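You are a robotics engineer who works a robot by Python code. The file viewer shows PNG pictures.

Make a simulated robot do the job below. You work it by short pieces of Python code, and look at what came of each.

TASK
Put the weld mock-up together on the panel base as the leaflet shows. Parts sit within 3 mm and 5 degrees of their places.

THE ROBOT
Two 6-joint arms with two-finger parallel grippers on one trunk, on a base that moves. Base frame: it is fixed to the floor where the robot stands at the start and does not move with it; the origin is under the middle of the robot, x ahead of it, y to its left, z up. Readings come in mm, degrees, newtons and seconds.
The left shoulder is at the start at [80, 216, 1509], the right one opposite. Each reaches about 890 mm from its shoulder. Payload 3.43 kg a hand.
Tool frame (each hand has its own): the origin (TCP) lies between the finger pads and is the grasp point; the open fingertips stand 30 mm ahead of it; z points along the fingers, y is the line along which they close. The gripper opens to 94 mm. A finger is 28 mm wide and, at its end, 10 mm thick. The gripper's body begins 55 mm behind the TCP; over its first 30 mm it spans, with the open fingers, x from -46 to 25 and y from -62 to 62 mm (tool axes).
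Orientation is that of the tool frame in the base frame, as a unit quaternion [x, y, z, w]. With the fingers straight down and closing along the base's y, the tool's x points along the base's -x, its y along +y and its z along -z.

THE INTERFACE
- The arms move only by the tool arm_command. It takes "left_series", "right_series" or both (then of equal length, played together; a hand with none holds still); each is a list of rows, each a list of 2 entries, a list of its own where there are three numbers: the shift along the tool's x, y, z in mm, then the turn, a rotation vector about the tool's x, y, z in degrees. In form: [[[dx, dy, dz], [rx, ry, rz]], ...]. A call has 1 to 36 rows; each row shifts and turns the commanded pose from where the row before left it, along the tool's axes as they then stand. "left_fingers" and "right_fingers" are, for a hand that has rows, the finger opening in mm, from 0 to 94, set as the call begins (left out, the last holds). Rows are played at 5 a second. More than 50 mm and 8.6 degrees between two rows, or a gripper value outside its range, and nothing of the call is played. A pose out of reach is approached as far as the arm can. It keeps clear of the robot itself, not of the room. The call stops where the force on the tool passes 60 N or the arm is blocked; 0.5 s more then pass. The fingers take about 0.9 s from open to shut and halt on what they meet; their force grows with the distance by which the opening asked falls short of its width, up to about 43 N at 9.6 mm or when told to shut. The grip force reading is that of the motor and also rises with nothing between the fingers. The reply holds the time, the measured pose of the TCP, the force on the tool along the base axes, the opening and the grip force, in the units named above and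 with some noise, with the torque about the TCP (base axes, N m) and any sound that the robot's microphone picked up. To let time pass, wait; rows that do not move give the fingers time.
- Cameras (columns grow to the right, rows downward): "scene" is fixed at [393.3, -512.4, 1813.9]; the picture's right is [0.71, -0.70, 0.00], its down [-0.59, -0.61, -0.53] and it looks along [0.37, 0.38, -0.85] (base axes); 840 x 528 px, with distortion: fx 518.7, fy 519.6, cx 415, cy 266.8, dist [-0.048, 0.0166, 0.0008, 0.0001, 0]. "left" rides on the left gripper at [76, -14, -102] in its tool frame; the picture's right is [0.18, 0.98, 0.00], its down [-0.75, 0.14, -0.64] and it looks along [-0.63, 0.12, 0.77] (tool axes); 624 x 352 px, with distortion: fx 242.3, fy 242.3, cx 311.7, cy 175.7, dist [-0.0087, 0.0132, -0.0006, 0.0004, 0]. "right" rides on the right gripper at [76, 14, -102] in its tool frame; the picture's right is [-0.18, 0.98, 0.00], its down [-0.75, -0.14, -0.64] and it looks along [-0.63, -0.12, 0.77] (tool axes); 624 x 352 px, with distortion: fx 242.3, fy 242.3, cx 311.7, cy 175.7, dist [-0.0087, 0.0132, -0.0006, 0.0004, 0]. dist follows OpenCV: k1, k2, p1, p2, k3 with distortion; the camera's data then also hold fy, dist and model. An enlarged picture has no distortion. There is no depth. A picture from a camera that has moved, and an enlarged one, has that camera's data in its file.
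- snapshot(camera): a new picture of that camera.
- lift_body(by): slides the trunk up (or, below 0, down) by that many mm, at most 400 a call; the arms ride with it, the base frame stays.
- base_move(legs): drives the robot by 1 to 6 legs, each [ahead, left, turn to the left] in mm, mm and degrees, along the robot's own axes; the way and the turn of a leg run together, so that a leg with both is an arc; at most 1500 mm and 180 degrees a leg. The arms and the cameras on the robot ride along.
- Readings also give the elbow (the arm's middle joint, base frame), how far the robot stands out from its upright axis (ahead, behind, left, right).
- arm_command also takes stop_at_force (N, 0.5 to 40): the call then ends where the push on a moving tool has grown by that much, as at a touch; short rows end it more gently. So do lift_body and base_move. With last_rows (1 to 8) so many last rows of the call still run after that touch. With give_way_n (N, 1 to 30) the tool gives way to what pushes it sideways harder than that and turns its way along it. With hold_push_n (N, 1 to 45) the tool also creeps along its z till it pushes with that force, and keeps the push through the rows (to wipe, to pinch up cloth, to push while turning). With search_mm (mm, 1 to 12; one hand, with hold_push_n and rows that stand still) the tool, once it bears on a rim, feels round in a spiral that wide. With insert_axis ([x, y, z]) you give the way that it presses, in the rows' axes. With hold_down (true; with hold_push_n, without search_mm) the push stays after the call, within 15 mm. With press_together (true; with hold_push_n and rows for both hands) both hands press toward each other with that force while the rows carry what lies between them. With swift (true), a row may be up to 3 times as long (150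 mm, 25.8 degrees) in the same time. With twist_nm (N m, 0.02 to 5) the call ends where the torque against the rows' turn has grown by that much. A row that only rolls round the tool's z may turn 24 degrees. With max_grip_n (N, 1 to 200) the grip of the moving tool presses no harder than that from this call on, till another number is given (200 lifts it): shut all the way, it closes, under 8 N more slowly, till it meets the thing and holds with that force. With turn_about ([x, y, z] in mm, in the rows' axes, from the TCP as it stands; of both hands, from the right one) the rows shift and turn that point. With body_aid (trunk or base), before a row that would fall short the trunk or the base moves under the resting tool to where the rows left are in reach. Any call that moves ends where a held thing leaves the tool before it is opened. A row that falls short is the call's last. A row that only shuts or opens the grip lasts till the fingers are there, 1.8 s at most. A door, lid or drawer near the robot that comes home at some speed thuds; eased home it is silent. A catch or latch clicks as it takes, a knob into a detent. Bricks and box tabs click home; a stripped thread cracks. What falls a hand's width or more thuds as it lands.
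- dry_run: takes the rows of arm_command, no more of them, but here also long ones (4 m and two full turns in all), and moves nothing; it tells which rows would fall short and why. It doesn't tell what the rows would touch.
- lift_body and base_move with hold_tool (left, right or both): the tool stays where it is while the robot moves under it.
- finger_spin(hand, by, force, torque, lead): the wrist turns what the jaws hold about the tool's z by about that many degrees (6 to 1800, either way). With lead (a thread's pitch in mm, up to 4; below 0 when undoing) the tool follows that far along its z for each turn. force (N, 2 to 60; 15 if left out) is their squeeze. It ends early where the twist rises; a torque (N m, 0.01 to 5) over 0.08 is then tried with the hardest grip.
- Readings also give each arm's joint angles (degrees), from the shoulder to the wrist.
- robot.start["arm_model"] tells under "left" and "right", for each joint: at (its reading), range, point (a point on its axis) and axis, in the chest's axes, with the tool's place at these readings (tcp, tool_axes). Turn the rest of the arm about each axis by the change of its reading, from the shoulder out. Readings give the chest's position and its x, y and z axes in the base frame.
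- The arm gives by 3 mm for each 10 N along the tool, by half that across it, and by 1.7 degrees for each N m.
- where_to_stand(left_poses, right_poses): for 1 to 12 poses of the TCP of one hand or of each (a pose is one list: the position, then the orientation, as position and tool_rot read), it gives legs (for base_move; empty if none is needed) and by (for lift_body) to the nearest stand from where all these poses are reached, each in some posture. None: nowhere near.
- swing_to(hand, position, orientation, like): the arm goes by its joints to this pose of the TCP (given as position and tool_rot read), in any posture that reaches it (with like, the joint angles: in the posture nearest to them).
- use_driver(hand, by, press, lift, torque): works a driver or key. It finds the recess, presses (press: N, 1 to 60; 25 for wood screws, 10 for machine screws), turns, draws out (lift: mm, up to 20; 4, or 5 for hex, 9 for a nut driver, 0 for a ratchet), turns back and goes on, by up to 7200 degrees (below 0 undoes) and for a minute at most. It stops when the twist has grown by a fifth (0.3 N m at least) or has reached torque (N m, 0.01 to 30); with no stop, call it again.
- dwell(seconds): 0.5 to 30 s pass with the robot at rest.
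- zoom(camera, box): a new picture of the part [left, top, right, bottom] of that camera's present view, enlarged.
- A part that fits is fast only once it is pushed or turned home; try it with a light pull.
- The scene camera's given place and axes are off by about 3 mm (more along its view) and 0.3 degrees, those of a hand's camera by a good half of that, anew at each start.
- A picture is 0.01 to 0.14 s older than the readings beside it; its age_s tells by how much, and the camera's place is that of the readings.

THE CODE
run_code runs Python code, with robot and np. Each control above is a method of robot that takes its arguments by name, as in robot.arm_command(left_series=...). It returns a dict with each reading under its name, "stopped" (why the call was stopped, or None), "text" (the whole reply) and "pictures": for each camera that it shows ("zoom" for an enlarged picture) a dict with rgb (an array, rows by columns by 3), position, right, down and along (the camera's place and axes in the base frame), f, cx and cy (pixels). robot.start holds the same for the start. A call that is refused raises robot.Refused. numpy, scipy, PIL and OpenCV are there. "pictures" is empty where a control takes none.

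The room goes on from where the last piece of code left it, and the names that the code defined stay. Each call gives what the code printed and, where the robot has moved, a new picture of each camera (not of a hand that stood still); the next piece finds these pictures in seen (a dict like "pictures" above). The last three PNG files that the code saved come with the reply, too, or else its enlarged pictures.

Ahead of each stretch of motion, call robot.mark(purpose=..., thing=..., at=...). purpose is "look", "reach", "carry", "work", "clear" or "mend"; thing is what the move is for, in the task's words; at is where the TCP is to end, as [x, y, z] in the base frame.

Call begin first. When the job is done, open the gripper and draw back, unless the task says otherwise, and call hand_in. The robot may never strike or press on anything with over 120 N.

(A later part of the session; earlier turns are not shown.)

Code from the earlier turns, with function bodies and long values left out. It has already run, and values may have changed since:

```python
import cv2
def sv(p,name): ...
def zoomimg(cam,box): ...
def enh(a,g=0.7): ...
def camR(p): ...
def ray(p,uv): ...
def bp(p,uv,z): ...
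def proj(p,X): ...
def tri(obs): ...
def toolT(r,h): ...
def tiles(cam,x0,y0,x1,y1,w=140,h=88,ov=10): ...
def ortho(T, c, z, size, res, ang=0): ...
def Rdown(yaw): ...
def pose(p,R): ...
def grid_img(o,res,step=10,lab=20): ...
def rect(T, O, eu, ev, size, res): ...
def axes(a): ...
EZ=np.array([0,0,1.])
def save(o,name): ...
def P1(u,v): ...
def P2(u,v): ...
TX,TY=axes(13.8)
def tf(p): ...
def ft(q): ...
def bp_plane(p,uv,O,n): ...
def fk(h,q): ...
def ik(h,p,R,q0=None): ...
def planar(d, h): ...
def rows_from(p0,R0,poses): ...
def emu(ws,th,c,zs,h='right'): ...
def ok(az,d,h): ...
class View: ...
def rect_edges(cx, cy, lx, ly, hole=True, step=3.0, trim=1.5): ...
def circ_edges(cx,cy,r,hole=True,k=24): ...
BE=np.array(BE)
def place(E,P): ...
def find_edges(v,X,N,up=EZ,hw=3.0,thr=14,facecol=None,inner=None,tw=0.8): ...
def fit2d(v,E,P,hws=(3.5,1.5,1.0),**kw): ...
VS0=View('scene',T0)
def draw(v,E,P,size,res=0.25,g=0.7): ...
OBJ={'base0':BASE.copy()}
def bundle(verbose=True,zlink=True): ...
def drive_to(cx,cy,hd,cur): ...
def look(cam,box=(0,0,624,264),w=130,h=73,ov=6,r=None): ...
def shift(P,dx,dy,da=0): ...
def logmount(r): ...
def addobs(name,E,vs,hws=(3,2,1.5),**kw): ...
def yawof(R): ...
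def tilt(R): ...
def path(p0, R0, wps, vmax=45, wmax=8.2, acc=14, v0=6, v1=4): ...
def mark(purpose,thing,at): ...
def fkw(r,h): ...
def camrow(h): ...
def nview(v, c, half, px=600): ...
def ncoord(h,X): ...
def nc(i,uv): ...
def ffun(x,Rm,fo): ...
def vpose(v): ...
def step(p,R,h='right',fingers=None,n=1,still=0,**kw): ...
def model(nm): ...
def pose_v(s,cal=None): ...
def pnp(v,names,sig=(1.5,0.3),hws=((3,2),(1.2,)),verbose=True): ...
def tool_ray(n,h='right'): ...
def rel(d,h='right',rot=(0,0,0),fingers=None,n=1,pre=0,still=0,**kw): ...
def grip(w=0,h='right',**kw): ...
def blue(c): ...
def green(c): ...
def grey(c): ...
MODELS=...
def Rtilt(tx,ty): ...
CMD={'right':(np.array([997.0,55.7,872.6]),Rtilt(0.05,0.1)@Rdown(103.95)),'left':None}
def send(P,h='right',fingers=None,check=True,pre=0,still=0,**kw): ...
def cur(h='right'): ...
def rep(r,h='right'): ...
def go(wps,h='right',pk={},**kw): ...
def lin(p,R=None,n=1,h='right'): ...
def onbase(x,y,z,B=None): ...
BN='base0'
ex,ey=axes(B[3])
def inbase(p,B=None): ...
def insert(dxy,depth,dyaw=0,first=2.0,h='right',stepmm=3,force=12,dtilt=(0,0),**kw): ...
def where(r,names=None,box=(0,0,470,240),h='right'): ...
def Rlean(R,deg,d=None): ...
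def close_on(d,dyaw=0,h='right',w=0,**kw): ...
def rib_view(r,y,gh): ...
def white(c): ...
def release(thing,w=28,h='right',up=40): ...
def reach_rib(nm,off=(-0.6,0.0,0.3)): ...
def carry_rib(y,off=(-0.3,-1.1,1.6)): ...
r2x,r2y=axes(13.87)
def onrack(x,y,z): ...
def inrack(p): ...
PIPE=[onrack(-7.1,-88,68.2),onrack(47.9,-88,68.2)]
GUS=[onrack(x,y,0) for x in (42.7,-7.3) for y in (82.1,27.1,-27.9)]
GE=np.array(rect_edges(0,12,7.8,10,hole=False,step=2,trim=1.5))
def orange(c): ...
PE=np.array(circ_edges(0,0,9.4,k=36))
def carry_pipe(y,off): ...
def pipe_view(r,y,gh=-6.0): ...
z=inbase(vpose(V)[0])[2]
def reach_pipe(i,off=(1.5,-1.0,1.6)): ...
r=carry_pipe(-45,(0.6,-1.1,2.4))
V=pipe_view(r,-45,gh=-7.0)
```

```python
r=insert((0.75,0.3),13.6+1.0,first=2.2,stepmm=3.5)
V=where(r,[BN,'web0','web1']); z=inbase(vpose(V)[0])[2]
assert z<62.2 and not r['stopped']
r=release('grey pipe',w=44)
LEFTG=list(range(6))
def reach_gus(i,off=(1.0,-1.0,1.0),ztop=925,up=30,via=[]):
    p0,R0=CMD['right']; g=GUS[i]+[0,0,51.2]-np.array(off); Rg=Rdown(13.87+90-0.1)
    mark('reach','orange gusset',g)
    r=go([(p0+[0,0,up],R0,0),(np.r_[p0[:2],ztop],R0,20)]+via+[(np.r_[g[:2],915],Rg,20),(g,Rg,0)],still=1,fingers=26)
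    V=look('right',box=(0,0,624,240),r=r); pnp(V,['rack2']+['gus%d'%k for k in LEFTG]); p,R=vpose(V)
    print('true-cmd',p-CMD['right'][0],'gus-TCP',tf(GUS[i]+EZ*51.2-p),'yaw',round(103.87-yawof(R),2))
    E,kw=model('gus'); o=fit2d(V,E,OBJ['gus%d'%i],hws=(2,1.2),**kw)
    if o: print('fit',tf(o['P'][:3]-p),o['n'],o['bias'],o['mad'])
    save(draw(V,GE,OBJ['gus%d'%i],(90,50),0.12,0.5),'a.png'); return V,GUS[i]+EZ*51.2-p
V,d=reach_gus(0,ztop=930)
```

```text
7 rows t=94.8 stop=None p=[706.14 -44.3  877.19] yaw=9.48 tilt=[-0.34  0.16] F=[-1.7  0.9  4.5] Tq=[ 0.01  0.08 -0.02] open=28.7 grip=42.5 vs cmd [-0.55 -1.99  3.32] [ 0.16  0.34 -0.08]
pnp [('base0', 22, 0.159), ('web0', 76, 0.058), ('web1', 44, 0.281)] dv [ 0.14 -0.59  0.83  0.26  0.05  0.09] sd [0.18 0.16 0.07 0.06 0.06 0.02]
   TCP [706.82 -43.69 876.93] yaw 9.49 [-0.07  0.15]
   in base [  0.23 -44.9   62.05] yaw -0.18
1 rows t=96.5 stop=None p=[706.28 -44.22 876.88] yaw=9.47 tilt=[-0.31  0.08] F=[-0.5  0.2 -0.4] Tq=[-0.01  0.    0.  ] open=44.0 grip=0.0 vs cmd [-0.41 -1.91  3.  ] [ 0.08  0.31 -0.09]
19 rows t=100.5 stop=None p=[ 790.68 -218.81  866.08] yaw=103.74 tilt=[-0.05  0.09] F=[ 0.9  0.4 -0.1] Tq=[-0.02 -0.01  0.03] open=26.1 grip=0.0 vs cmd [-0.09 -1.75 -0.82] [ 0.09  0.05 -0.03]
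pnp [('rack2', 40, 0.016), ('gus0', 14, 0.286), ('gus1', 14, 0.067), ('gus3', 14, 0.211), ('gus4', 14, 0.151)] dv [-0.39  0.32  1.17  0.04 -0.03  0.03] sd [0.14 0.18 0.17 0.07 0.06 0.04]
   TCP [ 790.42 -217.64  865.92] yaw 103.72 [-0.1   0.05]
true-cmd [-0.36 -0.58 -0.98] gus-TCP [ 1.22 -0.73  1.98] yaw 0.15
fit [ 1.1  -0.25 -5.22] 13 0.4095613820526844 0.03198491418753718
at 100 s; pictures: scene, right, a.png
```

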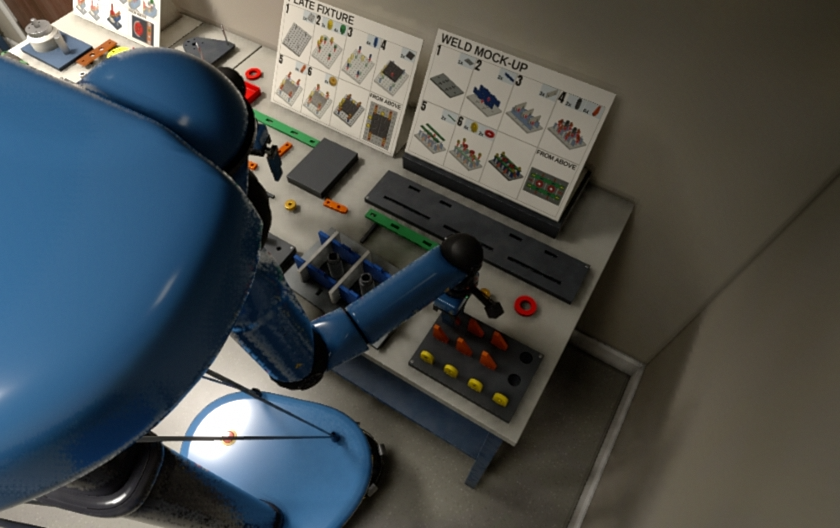

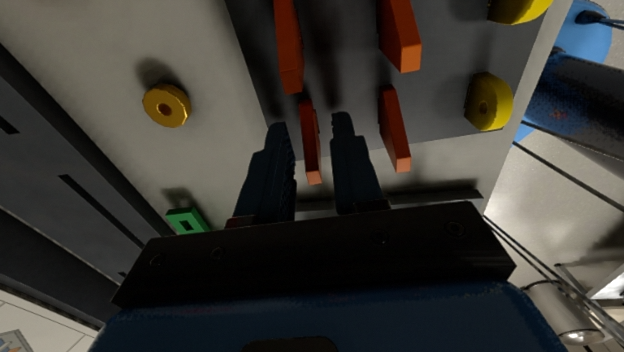

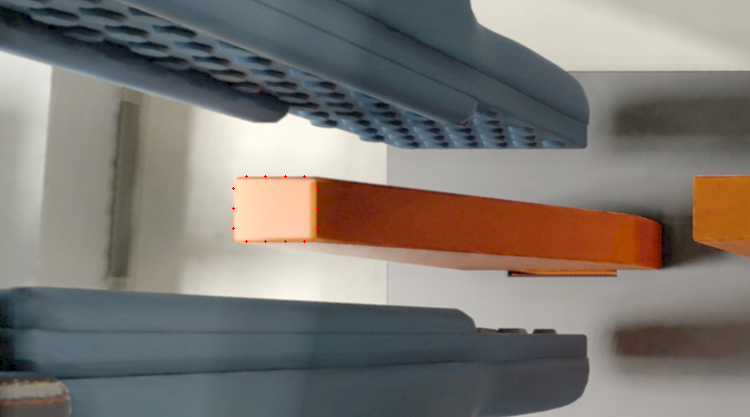

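```python
MODELS['base']=(np.vstack([BE,np.array(rect_edges(0,0,180,280,hole=False,step=5,trim=4))]),dict(facecol=lambda c:c.mean()>25 and (c.max()-c.min())<0.25*c.mean(),thr=7))
OBJ['web0']=np.r_[onbase(-40.25,0.4,50),OBJ[BN][3]]; OBJ['web1']=np.r_[onbase(40.05,0.3,50),OBJ[BN][3]]
r=close_on(TX*1.0+TY*-0.5+EZ*1.7)
assert r['right_opening']<8.5
LEFTG.remove(0)
def carry_gus(x,y,yawb,off,ztop=940,via=[],gap=3.5):
    # yawb: tool yaw in the panel's frame; the camera (and the slanted side) then lies along tool +x
    p0,R0=CMD['right']; Rt=Rdown(OBJ[BN][3]+yawb); out=Rt[:,0]
    tg=onbase(x,y,51.2+10+3.5)+out*gap-np.array(off)
    mark('carry','orange gusset',onbase(x,y,51.2))
    return go([(p0+[0,0,14],R0,0),(np.r_[p0[:2],ztop],R0,25)]+via+[(np.r_[tg[:2]+out[:2]*4,ztop],Rt,16),(tg,Rt,0)],still=2)
def gus_view(r,x,y,yawb,names=None):
    V=look('right',box=(0,0,624,240),r=r); pnp(V,names or [BN,'web0','web1']); p,R=vpose(V)
    Rt=Rdown(OBJ[BN][3]+yawb); out=Rt[:,0]; sd=Rt[:,1]; T=onbase(x,y,0)
    print('   TCP in base',inbase(p),'yaw',round(yawof(R)-OBJ[BN][3],2),'true-cmd',p-CMD['right'][0])
    q=p+R[:,2]*51.2-T; print('   foot by TCP: out %.2f side %.2f z %.2f'%(q@out,q@sd,q[2]), 'base dxy',inbase(p+R[:,2]*58)[:2]-[x,y])
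    ims=[]
    for z in (0,q[2]):
        a=enh(V.rect(T+EZ*z+out*8,sd,out,(36,50),0.065),0.45).copy()
        ims.append(grid_img(a,0.065,step=2,lab=4))
    save(np.hstack(ims),'a.png'); return V
r=carry_gus(0,-111.5,90,(-0.2,-1.2,1.5),ztop=936)
V=gus_view(r,0,-111.5,90)
```

```text
6 rows t=101.7 stop=None p=[ 791.63 -218.15  868.05] yaw=103.72 tilt=[0.01 0.18] F=[-0.2  0.  -0.1] Tq=[-0.02  0.01 -0.01] open=6.5 grip=43.1 vs cmd [-0.23 -0.85 -0.55] [ 0.18 -0.01 -0.05]
12 rows t=104.4 stop=None p=[ 717.41 -112.67  879.43] yaw=99.94 tilt=[-0.16  0.12] F=[-0.2  0.6  0.2] Tq=[-0.04 -0.02 -0.01] open=6.5 grip=43.0 vs cmd [-1.15 -1.03  1.35] [0.12 0.16 0.27]
pnp [('base0', 100, 0.038), ('web0', 12, 0.342), ('web1', 24, 0.399)] dv [-0.89  1.77  0.2  -0.27 -0.06 -0.05] sd [0.18 0.2  0.15 0.06 0.04 0.03]
   TCP [ 717.37 -111.93  880.27] yaw 99.91 [-0.31 -0.1 ]
   TCP in base [  -0.82 -113.94   65.4 ] yaw 90.24 true-cmd [-1.19 -0.29  2.2 ]
   foot by TCP: out 2.48 side 1.11 z 14.20 base dxy [-1.15 -2.48]
at 104 s; pictures: scene, right, a.png
```

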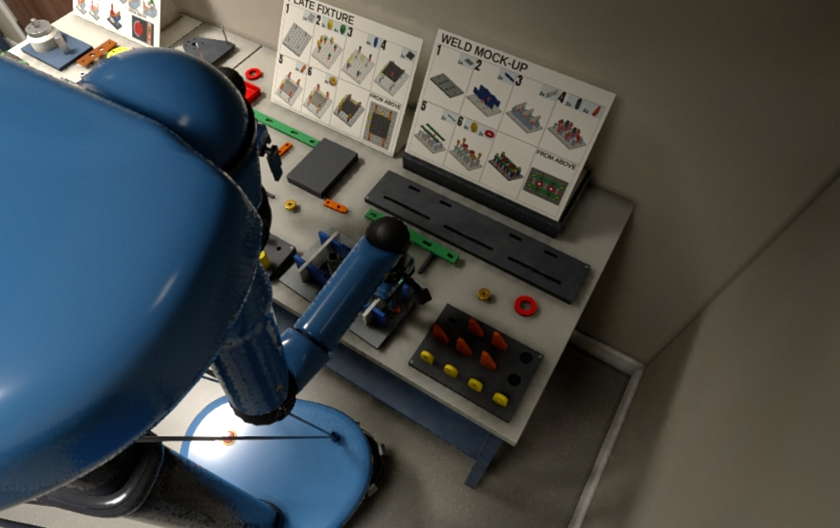

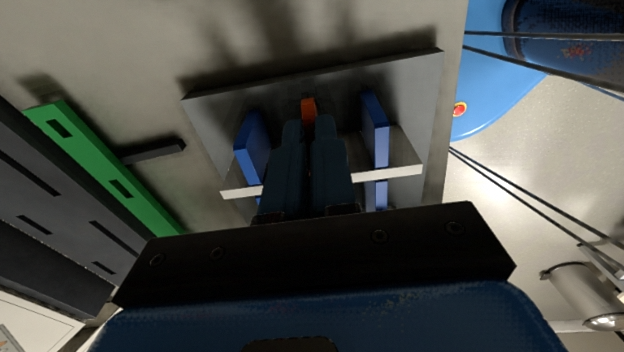

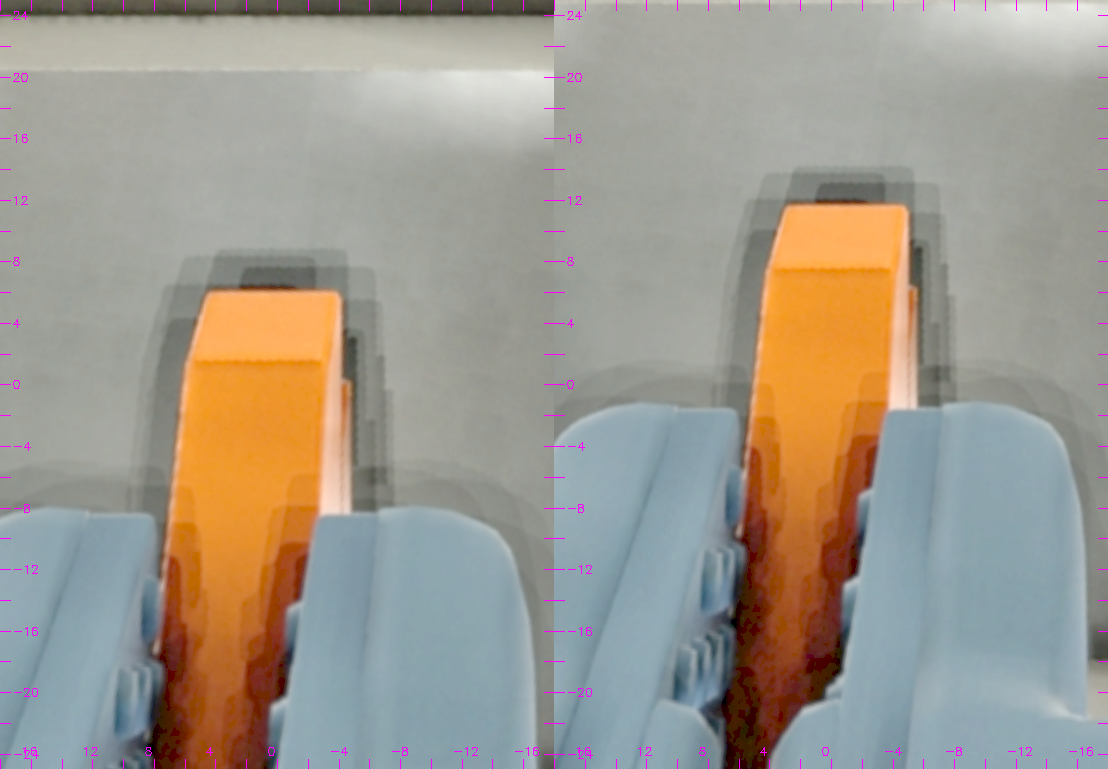

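```python
r=insert((1.0,2.4),14.2+0.8,dyaw=-0.2,first=0.8,stepmm=3)
V=look('right',box=(0,0,624,240),r=r); pnp(V,[BN,'strip1']); print(inbase(vpose(V)[0]))
VS=look('scene',box=(330,260,440,345),w=110,h=70); VS.dv=VS0.dv
save(enh(VS.rect(onbase(-4,-111,25),-ey,EZ,(120,120),0.2),0.5),'a.png')
```

```text
8 rows t=106.2 stop=None p=[ 718.98 -110.16  866.01] yaw=99.56 tilt=[-0.42  0.06] F=[-1.6  0.1  3.7] Tq=[-0.01  0.14  0.  ] open=6.5 grip=42.9 vs cmd [-0.16 -1.06  2.93] [0.06 0.42 0.09]
pnp [('base0', 77, 0.039), ('strip1', 75, 0.036)] dv [-0.38  1.06  0.88 -0.06 -0.07 -0.09] sd [0.22 0.09 0.14 0.03 0.05 0.02]
   TCP [ 718.61 -109.25  866.33] yaw 99.43 [-0.54  0.01]
[   0.84 -111.51   51.46]
at 106 s; pictures: scene, right, a.png
```

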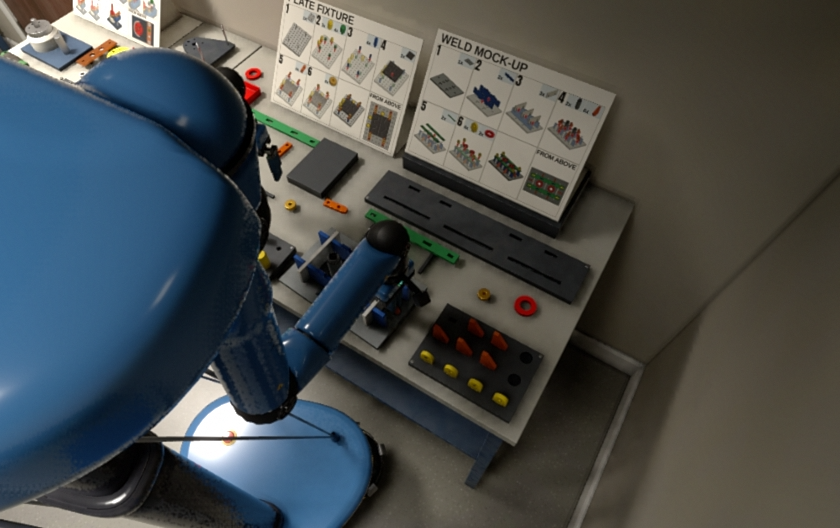

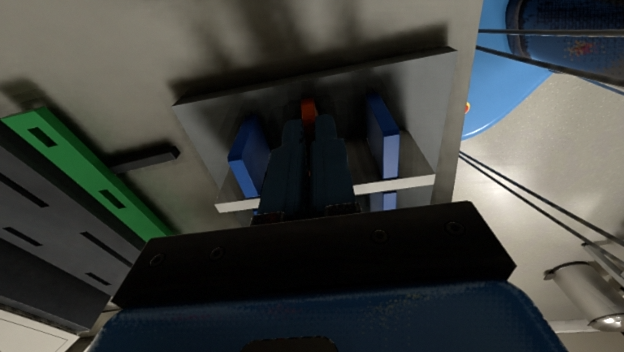

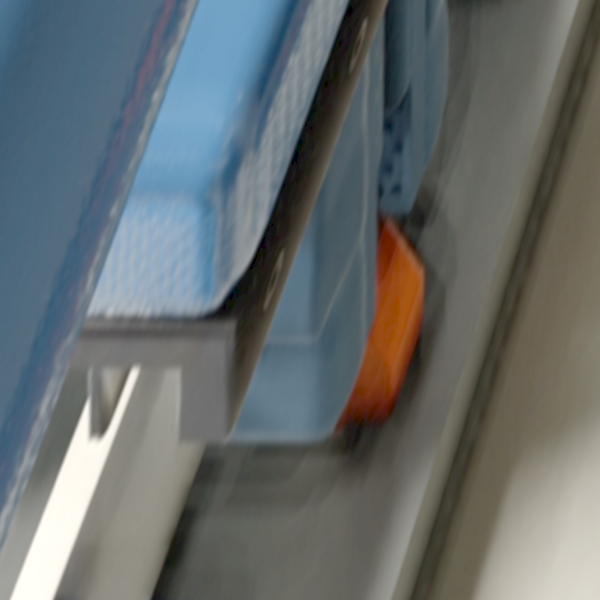

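```python
r=release('orange gusset',w=26)
V,d=reach_gus(3,off=(0.6,-1.0,0.0),ztop=912,up=30)
```

```text
1 rows t=107.4 stop=None p=[ 719.31 -110.07  865.7 ] yaw=99.56 tilt=[-0.29  0.06] F=[-0.2 -0.5  1.4] Tq=[ 0.03 -0.03  0.01] open=25.7 grip=0.0 vs cmd [ 0.17 -0.97  2.62] [0.06 0.29 0.09]
10 rows t=109.7 stop=None p=[ 743.26 -228.75  869.72] yaw=104.02 tilt=[-0.31 -0.07] F=[-0.8 -0.4 -0.9] Tq=[ 0.02 -0.01 -0.03] open=25.7 grip=0.0 vs cmd [0.63 0.3  1.82] [-0.07  0.31  0.25]
pnp [('rack2', 44, 0.011), ('gus1', 14, 0.066), ('gus3', 10, 0.471), ('gus4', 14, 0.163)] dv [-0.23  0.42  0.02 -0.1  -0.03 -0.  ] sd [0.19 0.18 0.16 0.06 0.06 0.04]
   TCP [ 743.06 -228.72  869.96] yaw 103.93 [-0.24 -0.11]
true-cmd [0.43 0.32 2.06] gus-TCP [-0.15 -1.33 -2.06] yaw -0.06
fit [-0.46 -0.74 -9.26] 9 0.6690954590260594 0.06624883411457849
at 110 s; pictures: scene, right, a.png
```

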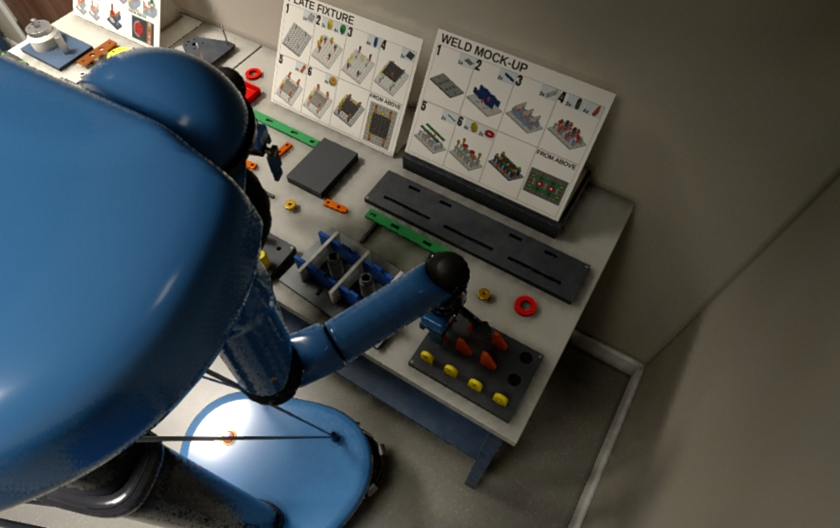

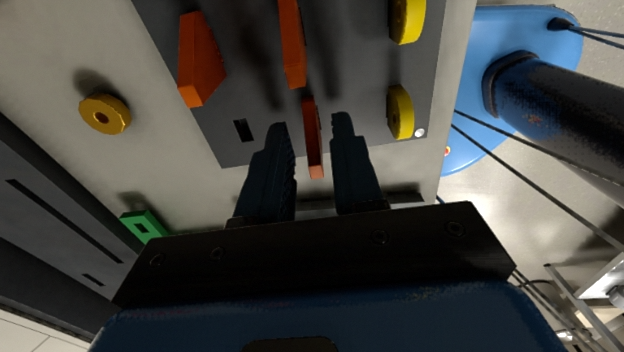

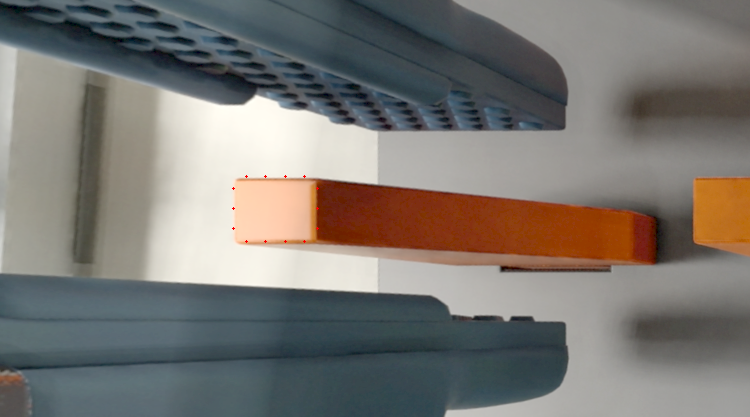

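```python
r=close_on(TX*-0.3+TY*-0.9+EZ*-1.8)
assert r['right_opening']<8.5
LEFTG.remove(3)
r=carry_gus(-61.5,-45,0,(0.0,-1.0,2.0),ztop=938,via=[(ft([672,-290,938]),None,40)])
V=gus_view(r,-61.5,-45,0)
```

```text
6 rows t=110.9 stop=None p=[ 743.16 -230.49  867.99] yaw=104.02 tilt=[-0.26 -0.16] F=[0.4 0.2 0.2] Tq=[ 0.02 -0.02  0.01] open=7.1 grip=43.3 vs cmd [ 0.61 -0.5   1.89] [-0.16  0.26  0.25]
21 rows t=115.2 stop=None p=[644.04 -54.6  880.1 ] yaw=9.94 tilt=[-0.16 -0.14] F=[ 0.4 -0.7  0.4] Tq=[0.   0.   0.02] open=7.1 grip=42.6 vs cmd [ 1.52 -0.85  2.52] [-0.14  0.16  0.27]
pnp [('base0', 114, 0.024), ('web0', 95, 0.124), ('web1', 23, 0.064)] dv [ 0.3  -0.69 -0.06 -0.02 -0.03  0.01] sd [0.11 0.09 0.07 0.03 0.02 0.01]
   TCP [643.38 -55.13 879.66] yaw 9.93 [-0.13 -0.02]
   TCP in base [-64.22 -45.52  64.78] yaw 0.26 true-cmd [ 0.85 -1.38  2.08]
   foot by TCP: out 2.84 side -0.52 z 13.58 base dxy [-2.86 -0.52]
at 115 s; pictures: scene, right, a.png
```

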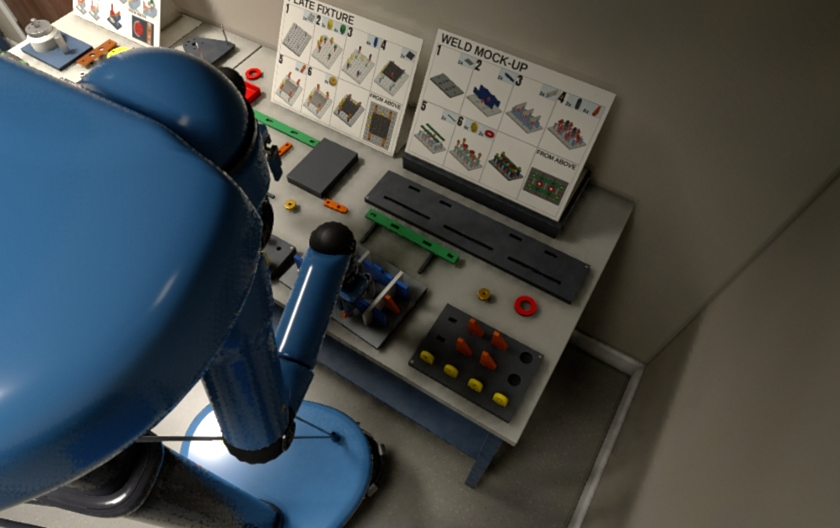

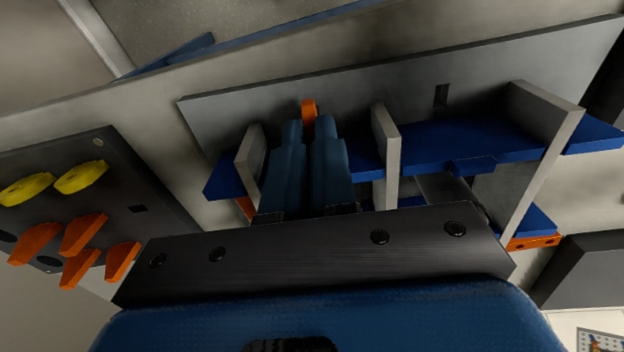

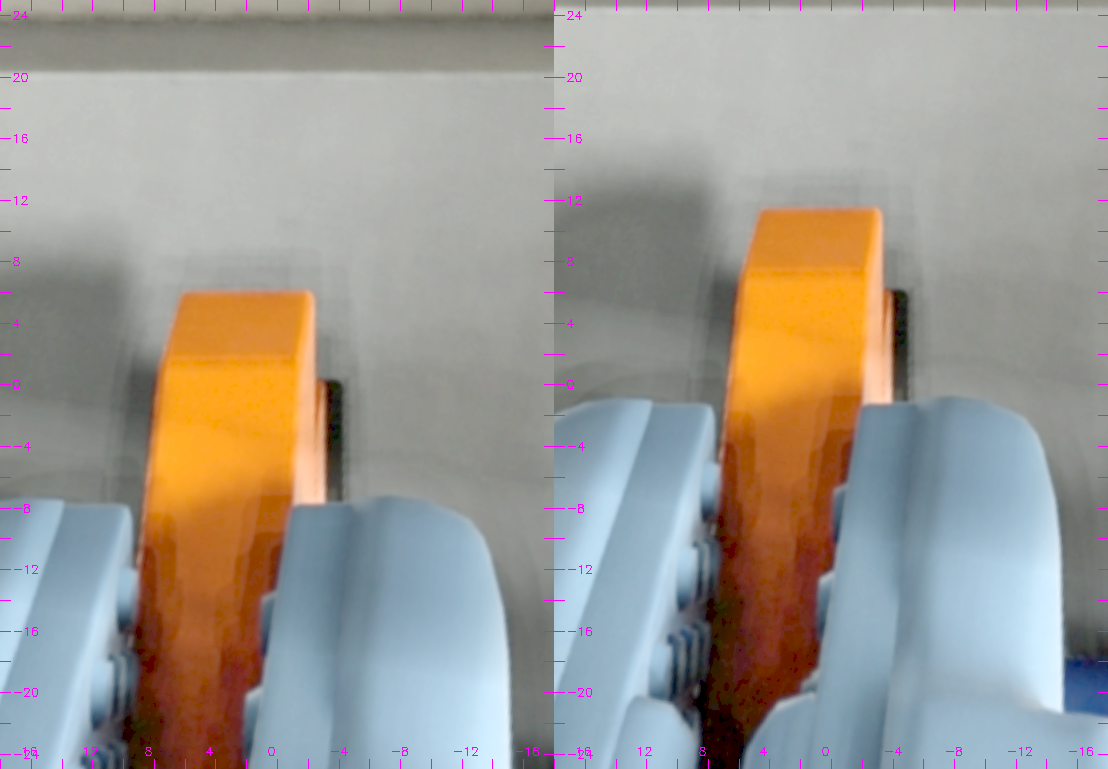

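```python
def seat_check(r,zmax,names=None):
    V=look('right',box=(0,0,624,200),r=r); pnp(V,names or [BN]); q=inbase(vpose(V)[0]); print('   seated at',q)
    assert q[2]<zmax and not r['stopped']; return V
r=insert((2.2,0.55),13.6+0.9,dyaw=-0.15,first=0.6,stepmm=3)
V=seat_check(r,52.4)
r=release('orange gusset',w=26)
V,d=reach_gus(4,off=(0.9,-0.6,1.2),ztop=918,up=30,via=[(ft([672,-290,918]),None,40)])
```

```text
8 rows t=117.0 stop=None p=[645.15 -54.16 866.11] yaw=9.55 tilt=[-0.02  0.  ] F=[1.4 0.6 3.1] Tq=[ 0.05 -0.05  0.04] open=7.1 grip=43.1 vs cmd [ 0.54 -1.32  3.04] [0.   0.02 0.03]
pnp [('base0', 86, 0.015)] dv [ 0.46 -0.59  1.56  0.02 -0.05 -0.06] sd [0.18 0.45 0.12 0.16 0.04 0.02]
   TCP [645.8  -53.95 865.39] yaw 9.45 [0.1  0.09]
   seated at [-61.64 -44.76  50.51]
1 rows t=118.0 stop=None p=[644.58 -55.04 864.65] yaw=9.54 tilt=[-0.03  0.02] F=[ 0.1  0.3 -0.7] Tq=[ 0.02  0.01 -0.02] open=25.6 grip=0.1 vs cmd [-0.02 -2.21  1.58] [0.02 0.03 0.02]
19 rows t=122.0 stop=None p=[ 757.12 -283.8   867.96] yaw=104.04 tilt=[-0.11  0.14] F=[ 0.1 -0.9  0.9] Tq=[ 0.01 -0.01 -0.02] open=25.6 grip=0.0 vs cmd [ 1.6  -0.96  1.26] [0.14 0.11 0.27]
pnp [('rack2', 65, 0.016), ('gus1', 12, 0.245), ('gus2', 14, 0.09), ('gus4', 11, 0.323), ('gus5', 14, 0.115)] dv [-0.25  0.24  0.47 -0.16 -0.04 -0.05] sd [0.15 0.14 0.14 0.04 0.04 0.04]
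   TCP [ 756.98 -283.49  867.19] yaw 103.94 [-0.17  0.05]
true-cmd [ 1.47 -0.65  0.49] gus-TCP [-0.54  0.18  0.71] yaw -0.07
fit [-0.76  0.54 -6.49] 10 0.4252585377020258 0.03493831469588779
at 122 s; pictures: scene, right, a.png
```

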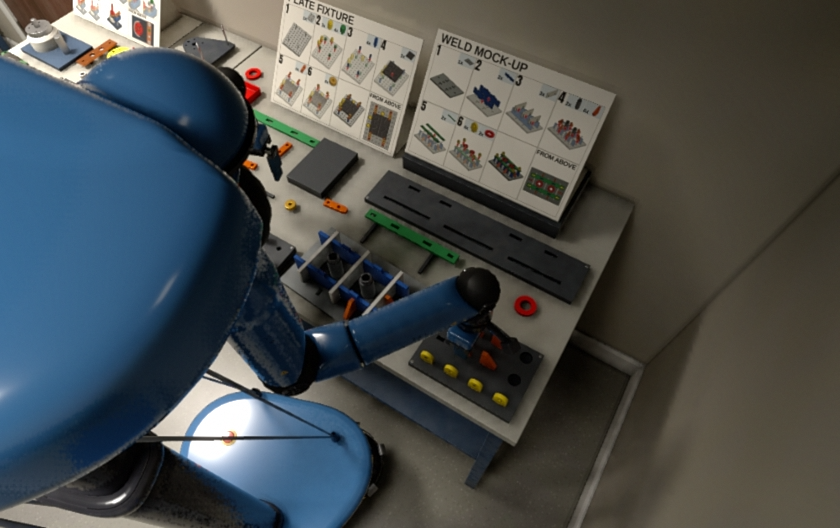

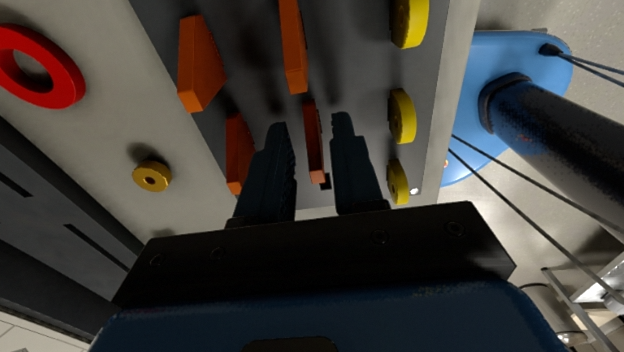

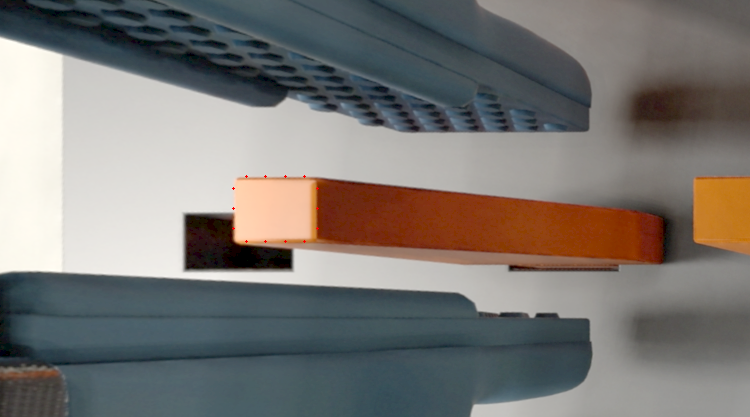

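```python
r=close_on(TX*-0.5+TY*0.3+EZ*0.5)
assert r['right_opening']<8.5
LEFTG.remove(4)
r=carry_gus(-61.5,45,-0.15,(0.5,-1.2,2.0),ztop=949,via=[(ft([665,-290,949]),None,60)])
V=gus_view(r,-61.5,45,0)
```

```text
6 rows t=123.8 stop=None p=[ 756.72 -283.92  867.53] yaw=104.07 tilt=[-0.14  0.07] F=[ 0.2 -0.6  0.1] Tq=[0.04 0.   0.  ] open=6.8 grip=42.8 vs cmd [ 1.76 -1.25  0.33] [0.07 0.14 0.3 ]
22 rows t=128.3 stop=None p=[627.42  32.97 880.79] yaw=9.51 tilt=[-0.21 -0.02] F=[-0.6 -1.   0.2] Tq=[-0.02  0.    0.  ] open=6.8 grip=43.5 vs cmd [ 0.51 -2.21  3.22] [-0.02  0.21 -0.01]
pnp [('base0', 103, 0.04), ('web0', 99, 0.086)] dv [ 0.21 -0.23  1.15 -0.01  0.05  0.08] sd [0.19 0.11 0.09 0.03 0.04 0.01]
   TCP [627.68  33.03 879.75] yaw 9.43 [-0.19 -0.11]
   TCP in base [-64.89  44.02  64.87] yaw -0.24 true-cmd [ 0.78 -2.15  2.17]
   foot by TCP: out 3.58 side -1.05 z 13.67 base dxy [-3.6  -1.06]
at 128 s; pictures: scene, right, a.png
```

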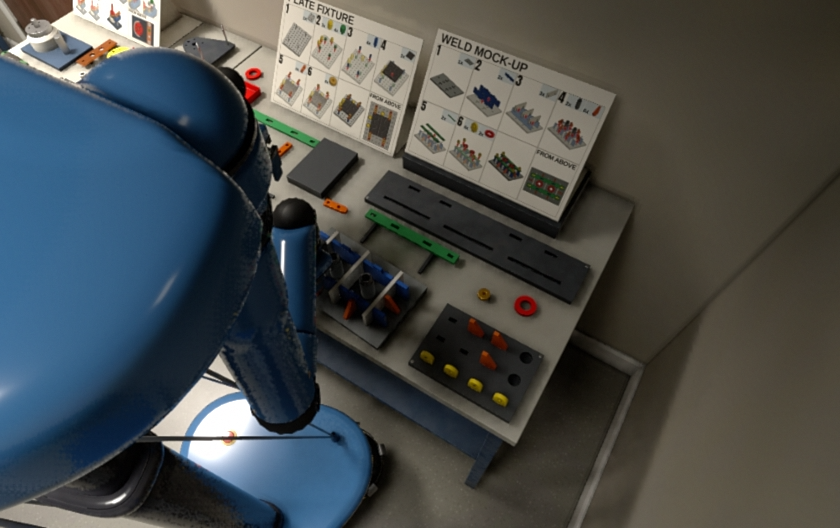

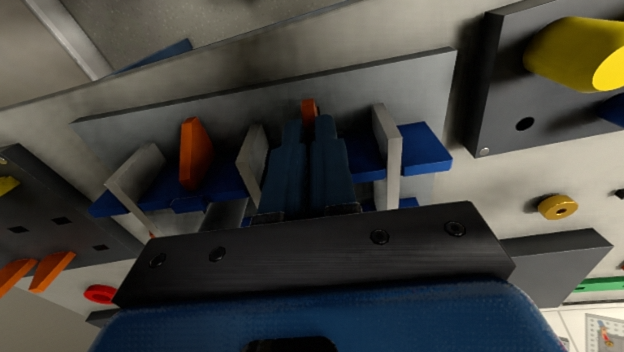

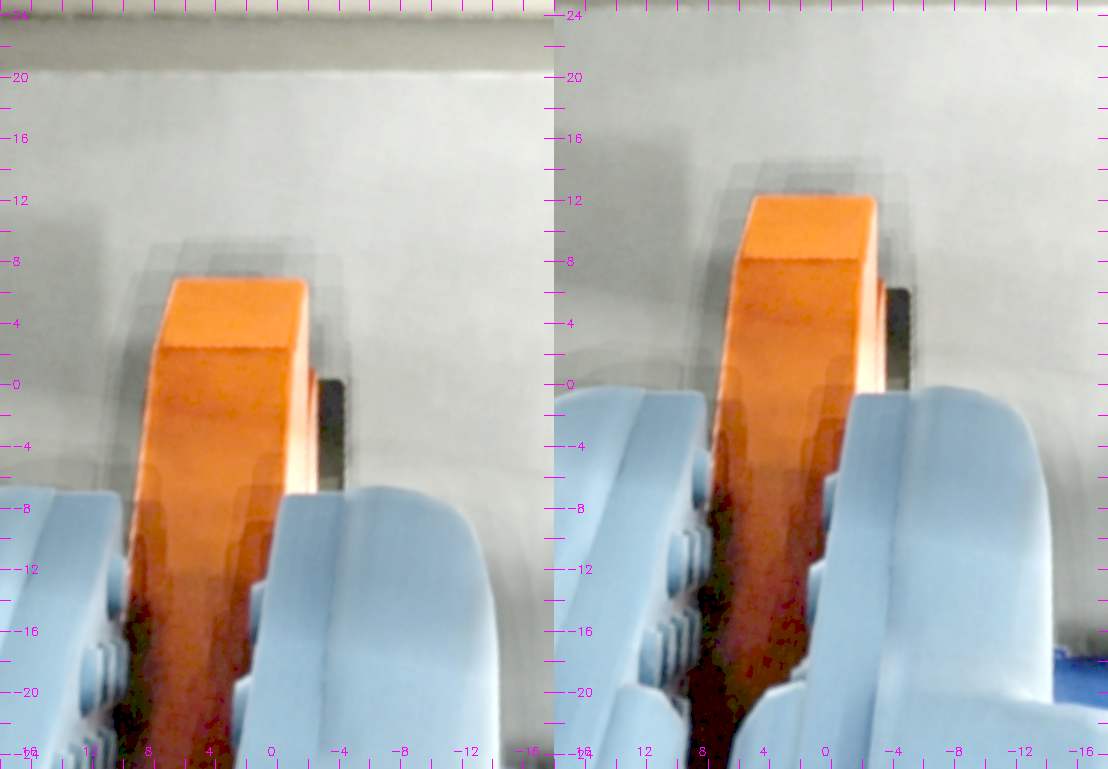

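```python
r=insert((3.1,0.95),13.7+0.8,dyaw=0.1,first=0.6,stepmm=3)
V=seat_check(r,52.4)
r=release('orange gusset',w=26)
V,d=reach_gus(1,off=(1.0,-0.8,0.3),ztop=926,up=30,via=[(ft([680,-290,924]),None,60)])
```

```text
8 rows t=130.1 stop=None p=[630.91  35.73 866.75] yaw=9.52 tilt=[-0.07 -0.07] F=[-0.1 -1.4  3.9] Tq=[-0.06 -0.02 -0.01] open=6.8 grip=43.0 vs cmd [ 1.11 -0.91  3.68] [-0.07  0.07 -0.1 ]
pnp [('base0', 70, 0.014)] dv [ 0.12  0.03  0.75 -0.05  0.02  0.03] sd [0.44 0.48 0.27 0.16 0.09 0.04]
   TCP [630.83  34.91 866.77] yaw 9.41 [-0.08 -0.17]
   seated at [-61.47  45.35  51.9 ]
1 rows t=131.3 stop=None p=[631.28  35.81 866.49] yaw=9.53 tilt=[-0.17 -0.15] F=[-0.1  0.   0.5] Tq=[ 0.    0.01 -0.01] open=25.8 grip=0.0 vs cmd [ 1.47 -0.83  3.41] [-0.15  0.17 -0.09]
19 rows t=135.3 stop=None p=[ 805.45 -272.69  868.67] yaw=103.78 tilt=[-0.23  0.21] F=[ 0.  -0.4  0.1] Tq=[-0.01 -0.03  0.01] open=25.8 grip=0.1 vs cmd [ 1.49 -2.03  1.07] [0.21 0.23 0.01]
pnp [('rack2', 57, 0.064), ('gus1', 14, 0.34), ('gus2', 14, 0.096), ('gus5', 14, 0.196)] dv [ 0.53 -0.05  0.72  0.08  0.1  -0.02] sd [0.13 0.16 0.2  0.04 0.05 0.03]
   TCP [ 804.74 -272.83  868.66] yaw 103.68 [-0.13  0.3 ]
true-cmd [ 0.78 -2.18  1.06] gus-TCP [ 0.54  1.29 -0.76] yaw 0.19
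fit [ 0.55  1.35 -7.96] 14 0.41765870053261095 0.053975345798007474
at 135 s; pictures: scene, right, a.png
```

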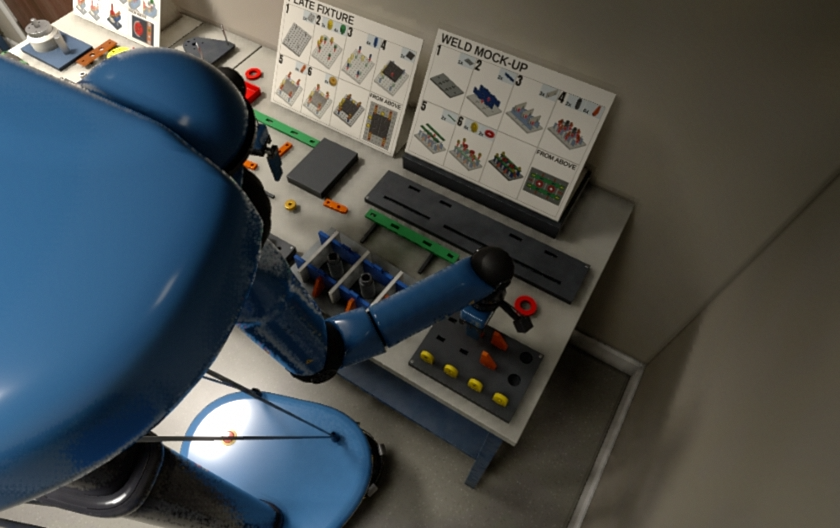

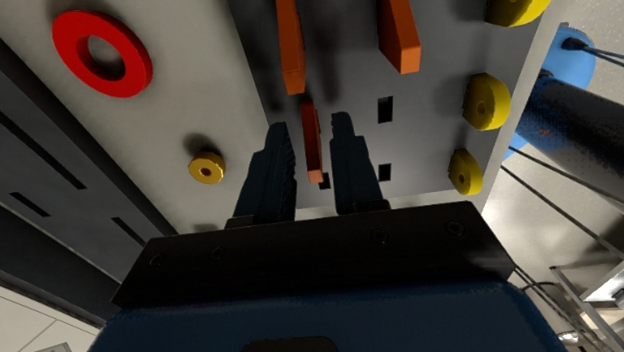

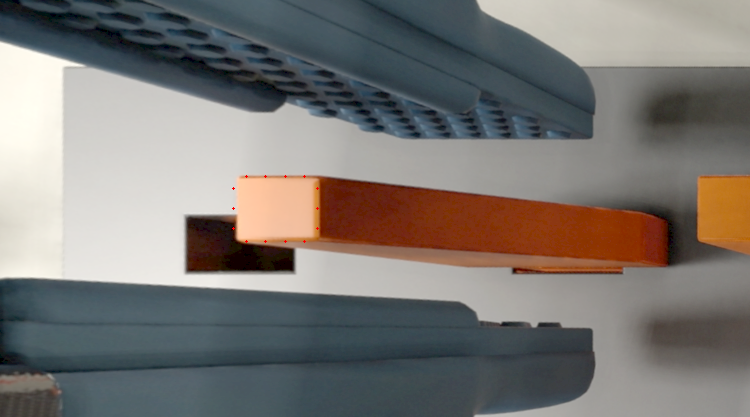

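```python
r=close_on(TX*0.45+TY*1.0+EZ*-0.6)
assert r['right_opening']<8.5
LEFTG.remove(1)
r=carry_gus(61.5,-45,179.9,(0.0,-1.3,1.8),ztop=940)
V=gus_view(r,61.5,-45,180); print(r['right_joint angles'])
```

```text
6 rows t=136.5 stop=None p=[ 804.71 -271.61  868.49] yaw=103.80 tilt=[-0.18  0.23] F=[ 0.1 -0.8  0.1] Tq=[0.   0.05 0.  ] open=6.8 grip=43.2 vs cmd [ 0.55 -2.04  1.49] [0.23 0.18 0.03]
20 rows t=141.0 stop=None p=[772.33 -32.31 878.55] yaw=-170.65 tilt=[-0.24 -0.09] F=[-0.2 -0.5  0.3] Tq=[0.02 0.   0.  ] open=6.8 grip=42.9 vs cmd [ 1.65 -0.69  0.77] [-0.09  0.24 -0.22]
pnp [('base0', 105, 0.07), ('web1', 97, 0.057)] dv [ 0.34  0.09 -0.08  0.14  0.11 -0.04] sd [0.14 0.12 0.09 0.04 0.03 0.01]
   TCP [771.58 -32.51 879.02] yaw -170.81 [-0.41  0.02]
   TCP in base [ 65.96 -44.76  64.15] yaw -180.48 true-cmd [ 0.9  -0.89  1.25]
   foot by TCP: out 4.10 side -0.32 z 12.95 base dxy [4.05 0.33]
[10.3, -2.7, 0.0, 102.5, 0.0, -100.0, -166.1]
at 141 s; pictures: scene, right, a.png
```

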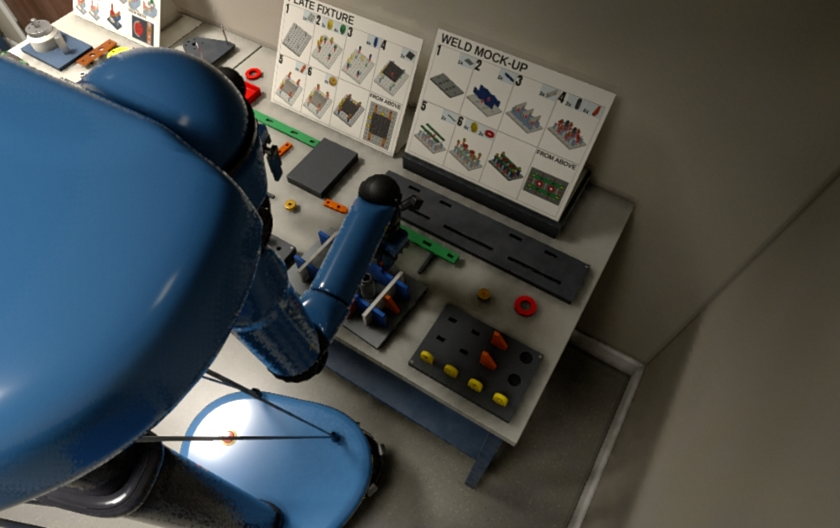

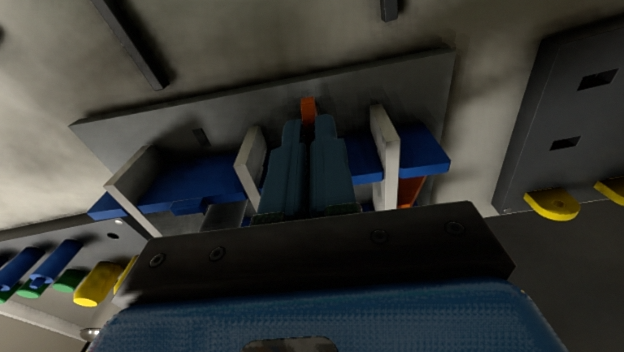

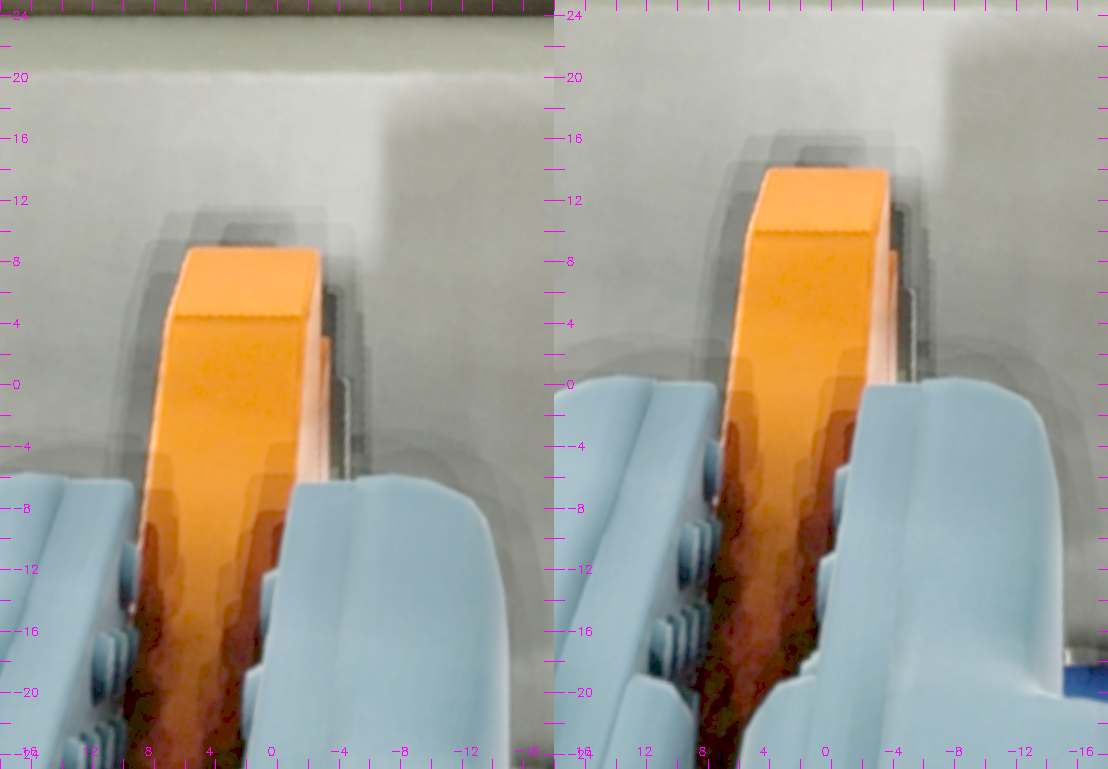

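```python
r=insert((-4.7,-0.25),12.95+0.8,dyaw=0.35,first=0.3,stepmm=2.3)
V=seat_check(r,52.4)
r=release('orange gusset',w=26)
V,d=reach_gus(2,off=(1.0,-1.5,0.8),ztop=916,up=30)
```

```text
9 rows t=142.9 stop=None p=[767.31 -33.86 866.52] yaw=-170.19 tilt=[-0.17  0.01] F=[ 0.5 -0.4  1.5] Tq=[-0.01 -0.02  0.  ] open=6.8 grip=43.3 vs cmd [ 1.22 -1.2   2.5 ] [ 0.01  0.17 -0.11]
pnp [('base0', 85, 0.02)] dv [-0.79  0.57  0.68 -0.02 -0.11 -0.08] sd [0.17 0.29 0.11 0.1  0.04 0.03]
   TCP [766.18 -33.66 866.27] yaw -170.24 [-0.21 -0.11]
   seated at [ 60.44 -44.98  51.39]
1 rows t=143.7 stop=None p=[767.28 -34.26 866.1 ] yaw=-170.19 tilt=[-0.24 -0.06] F=[-0.4 -0.4 -0.6] Tq=[-0.01 -0.03  0.01] open=25.9 grip=0.0 vs cmd [ 1.19 -1.61  2.07] [-0.06  0.24 -0.11]
18 rows t=147.6 stop=None p=[ 817.46 -324.06  868.7 ] yaw=103.87 tilt=[-0.09 -0.06] F=[-0.5  0.5 -0.5] Tq=[-0.05  0.    0.02] open=25.9 grip=0.0 vs cmd [ 0.31 -0.71  1.6 ] [-0.06  0.09  0.1 ]
pnp [('rack2', 46, 0.093), ('gus2', 14, 0.152), ('gus5', 14, 0.212)] dv [-0.19  0.4   0.71 -0.04  0.04 -0.02] sd [0.18 0.2  0.26 0.07 0.05 0.05]
   TCP [ 817.15 -323.51  868.35] yaw 103.72 [-0.09 -0.07]
true-cmd [ 0.01 -0.16  1.25] gus-TCP [ 0.65 -1.53 -0.45] yaw 0.15
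fit [ 0.74 -1.05 -7.65] 14 0.4218190997521481 0.05714305224276475
at 148 s; pictures: scene, right, a.png
```

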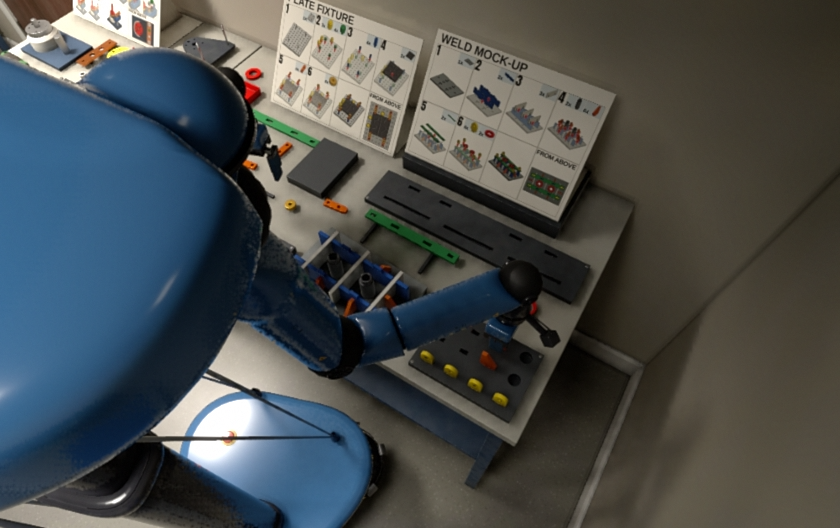

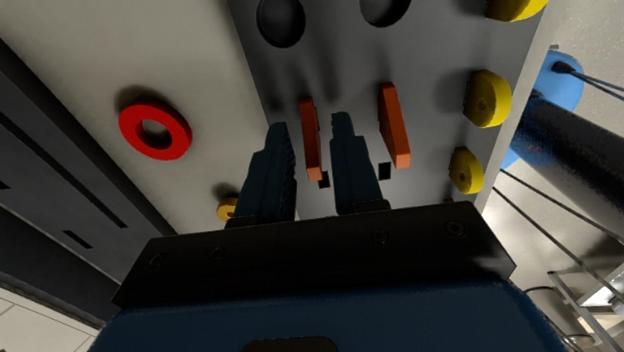

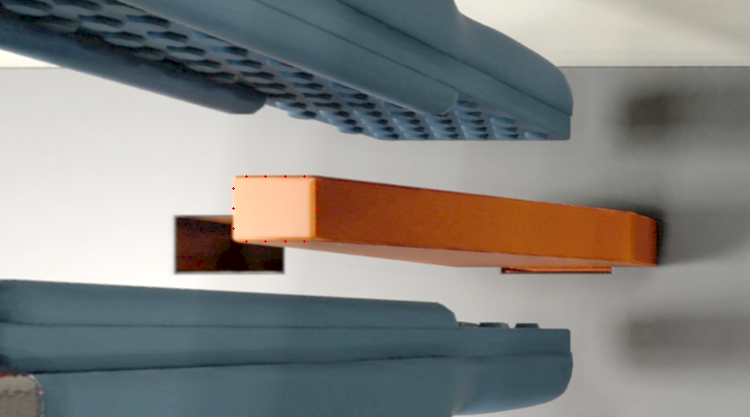

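```python
r=close_on(TX*0.55+TY*-1.1+EZ*-0.4)
assert r['right_opening']<8.5
LEFTG.remove(2)
r=carry_gus(61.5,45,180.1,(0.5,-1.0,1.4),ztop=947,gap=3.0)
V=gus_view(r,61.5,45,180)
```

```text
6 rows t=148.9 stop=None p=[ 817.88 -325.33  867.21] yaw=103.86 tilt=[-0.11 -0.02] F=[-0.8 -0.3 -0.5] Tq=[ 0.01 -0.01 -0.04] open=6.7 grip=42.9 vs cmd [-0.06 -1.05  0.51] [-0.02  0.11  0.09]
21 rows t=153.3 stop=None p=[755.09  55.78 880.  ] yaw=-170.21 tilt=[-0.17  0.27] F=[-0.6 -0.4 -0.3] Tq=[0.05 0.01 0.01] open=6.7 grip=42.5 vs cmd [ 0.52 -0.95  1.83] [0.27 0.17 0.02]
pnp [('base0', 93, 0.166), ('web1', 90, 0.054)] dv [-1.39 -1.57 -0.34  0.59 -0.42 -0.04] sd [0.2  0.09 0.1  0.03 0.04 0.01]
   TCP [754.78  55.42 880.28] yaw -170.05 [-0.79 -0.01]
   TCP in base [64.16 44.75 65.41] yaw -179.72 true-cmd [ 0.21 -1.31  2.11]
   foot by TCP: out 1.96 side 0.15 z 14.21 base dxy [ 1.87 -0.13]
at 153 s; pictures: scene, right, a.png
```

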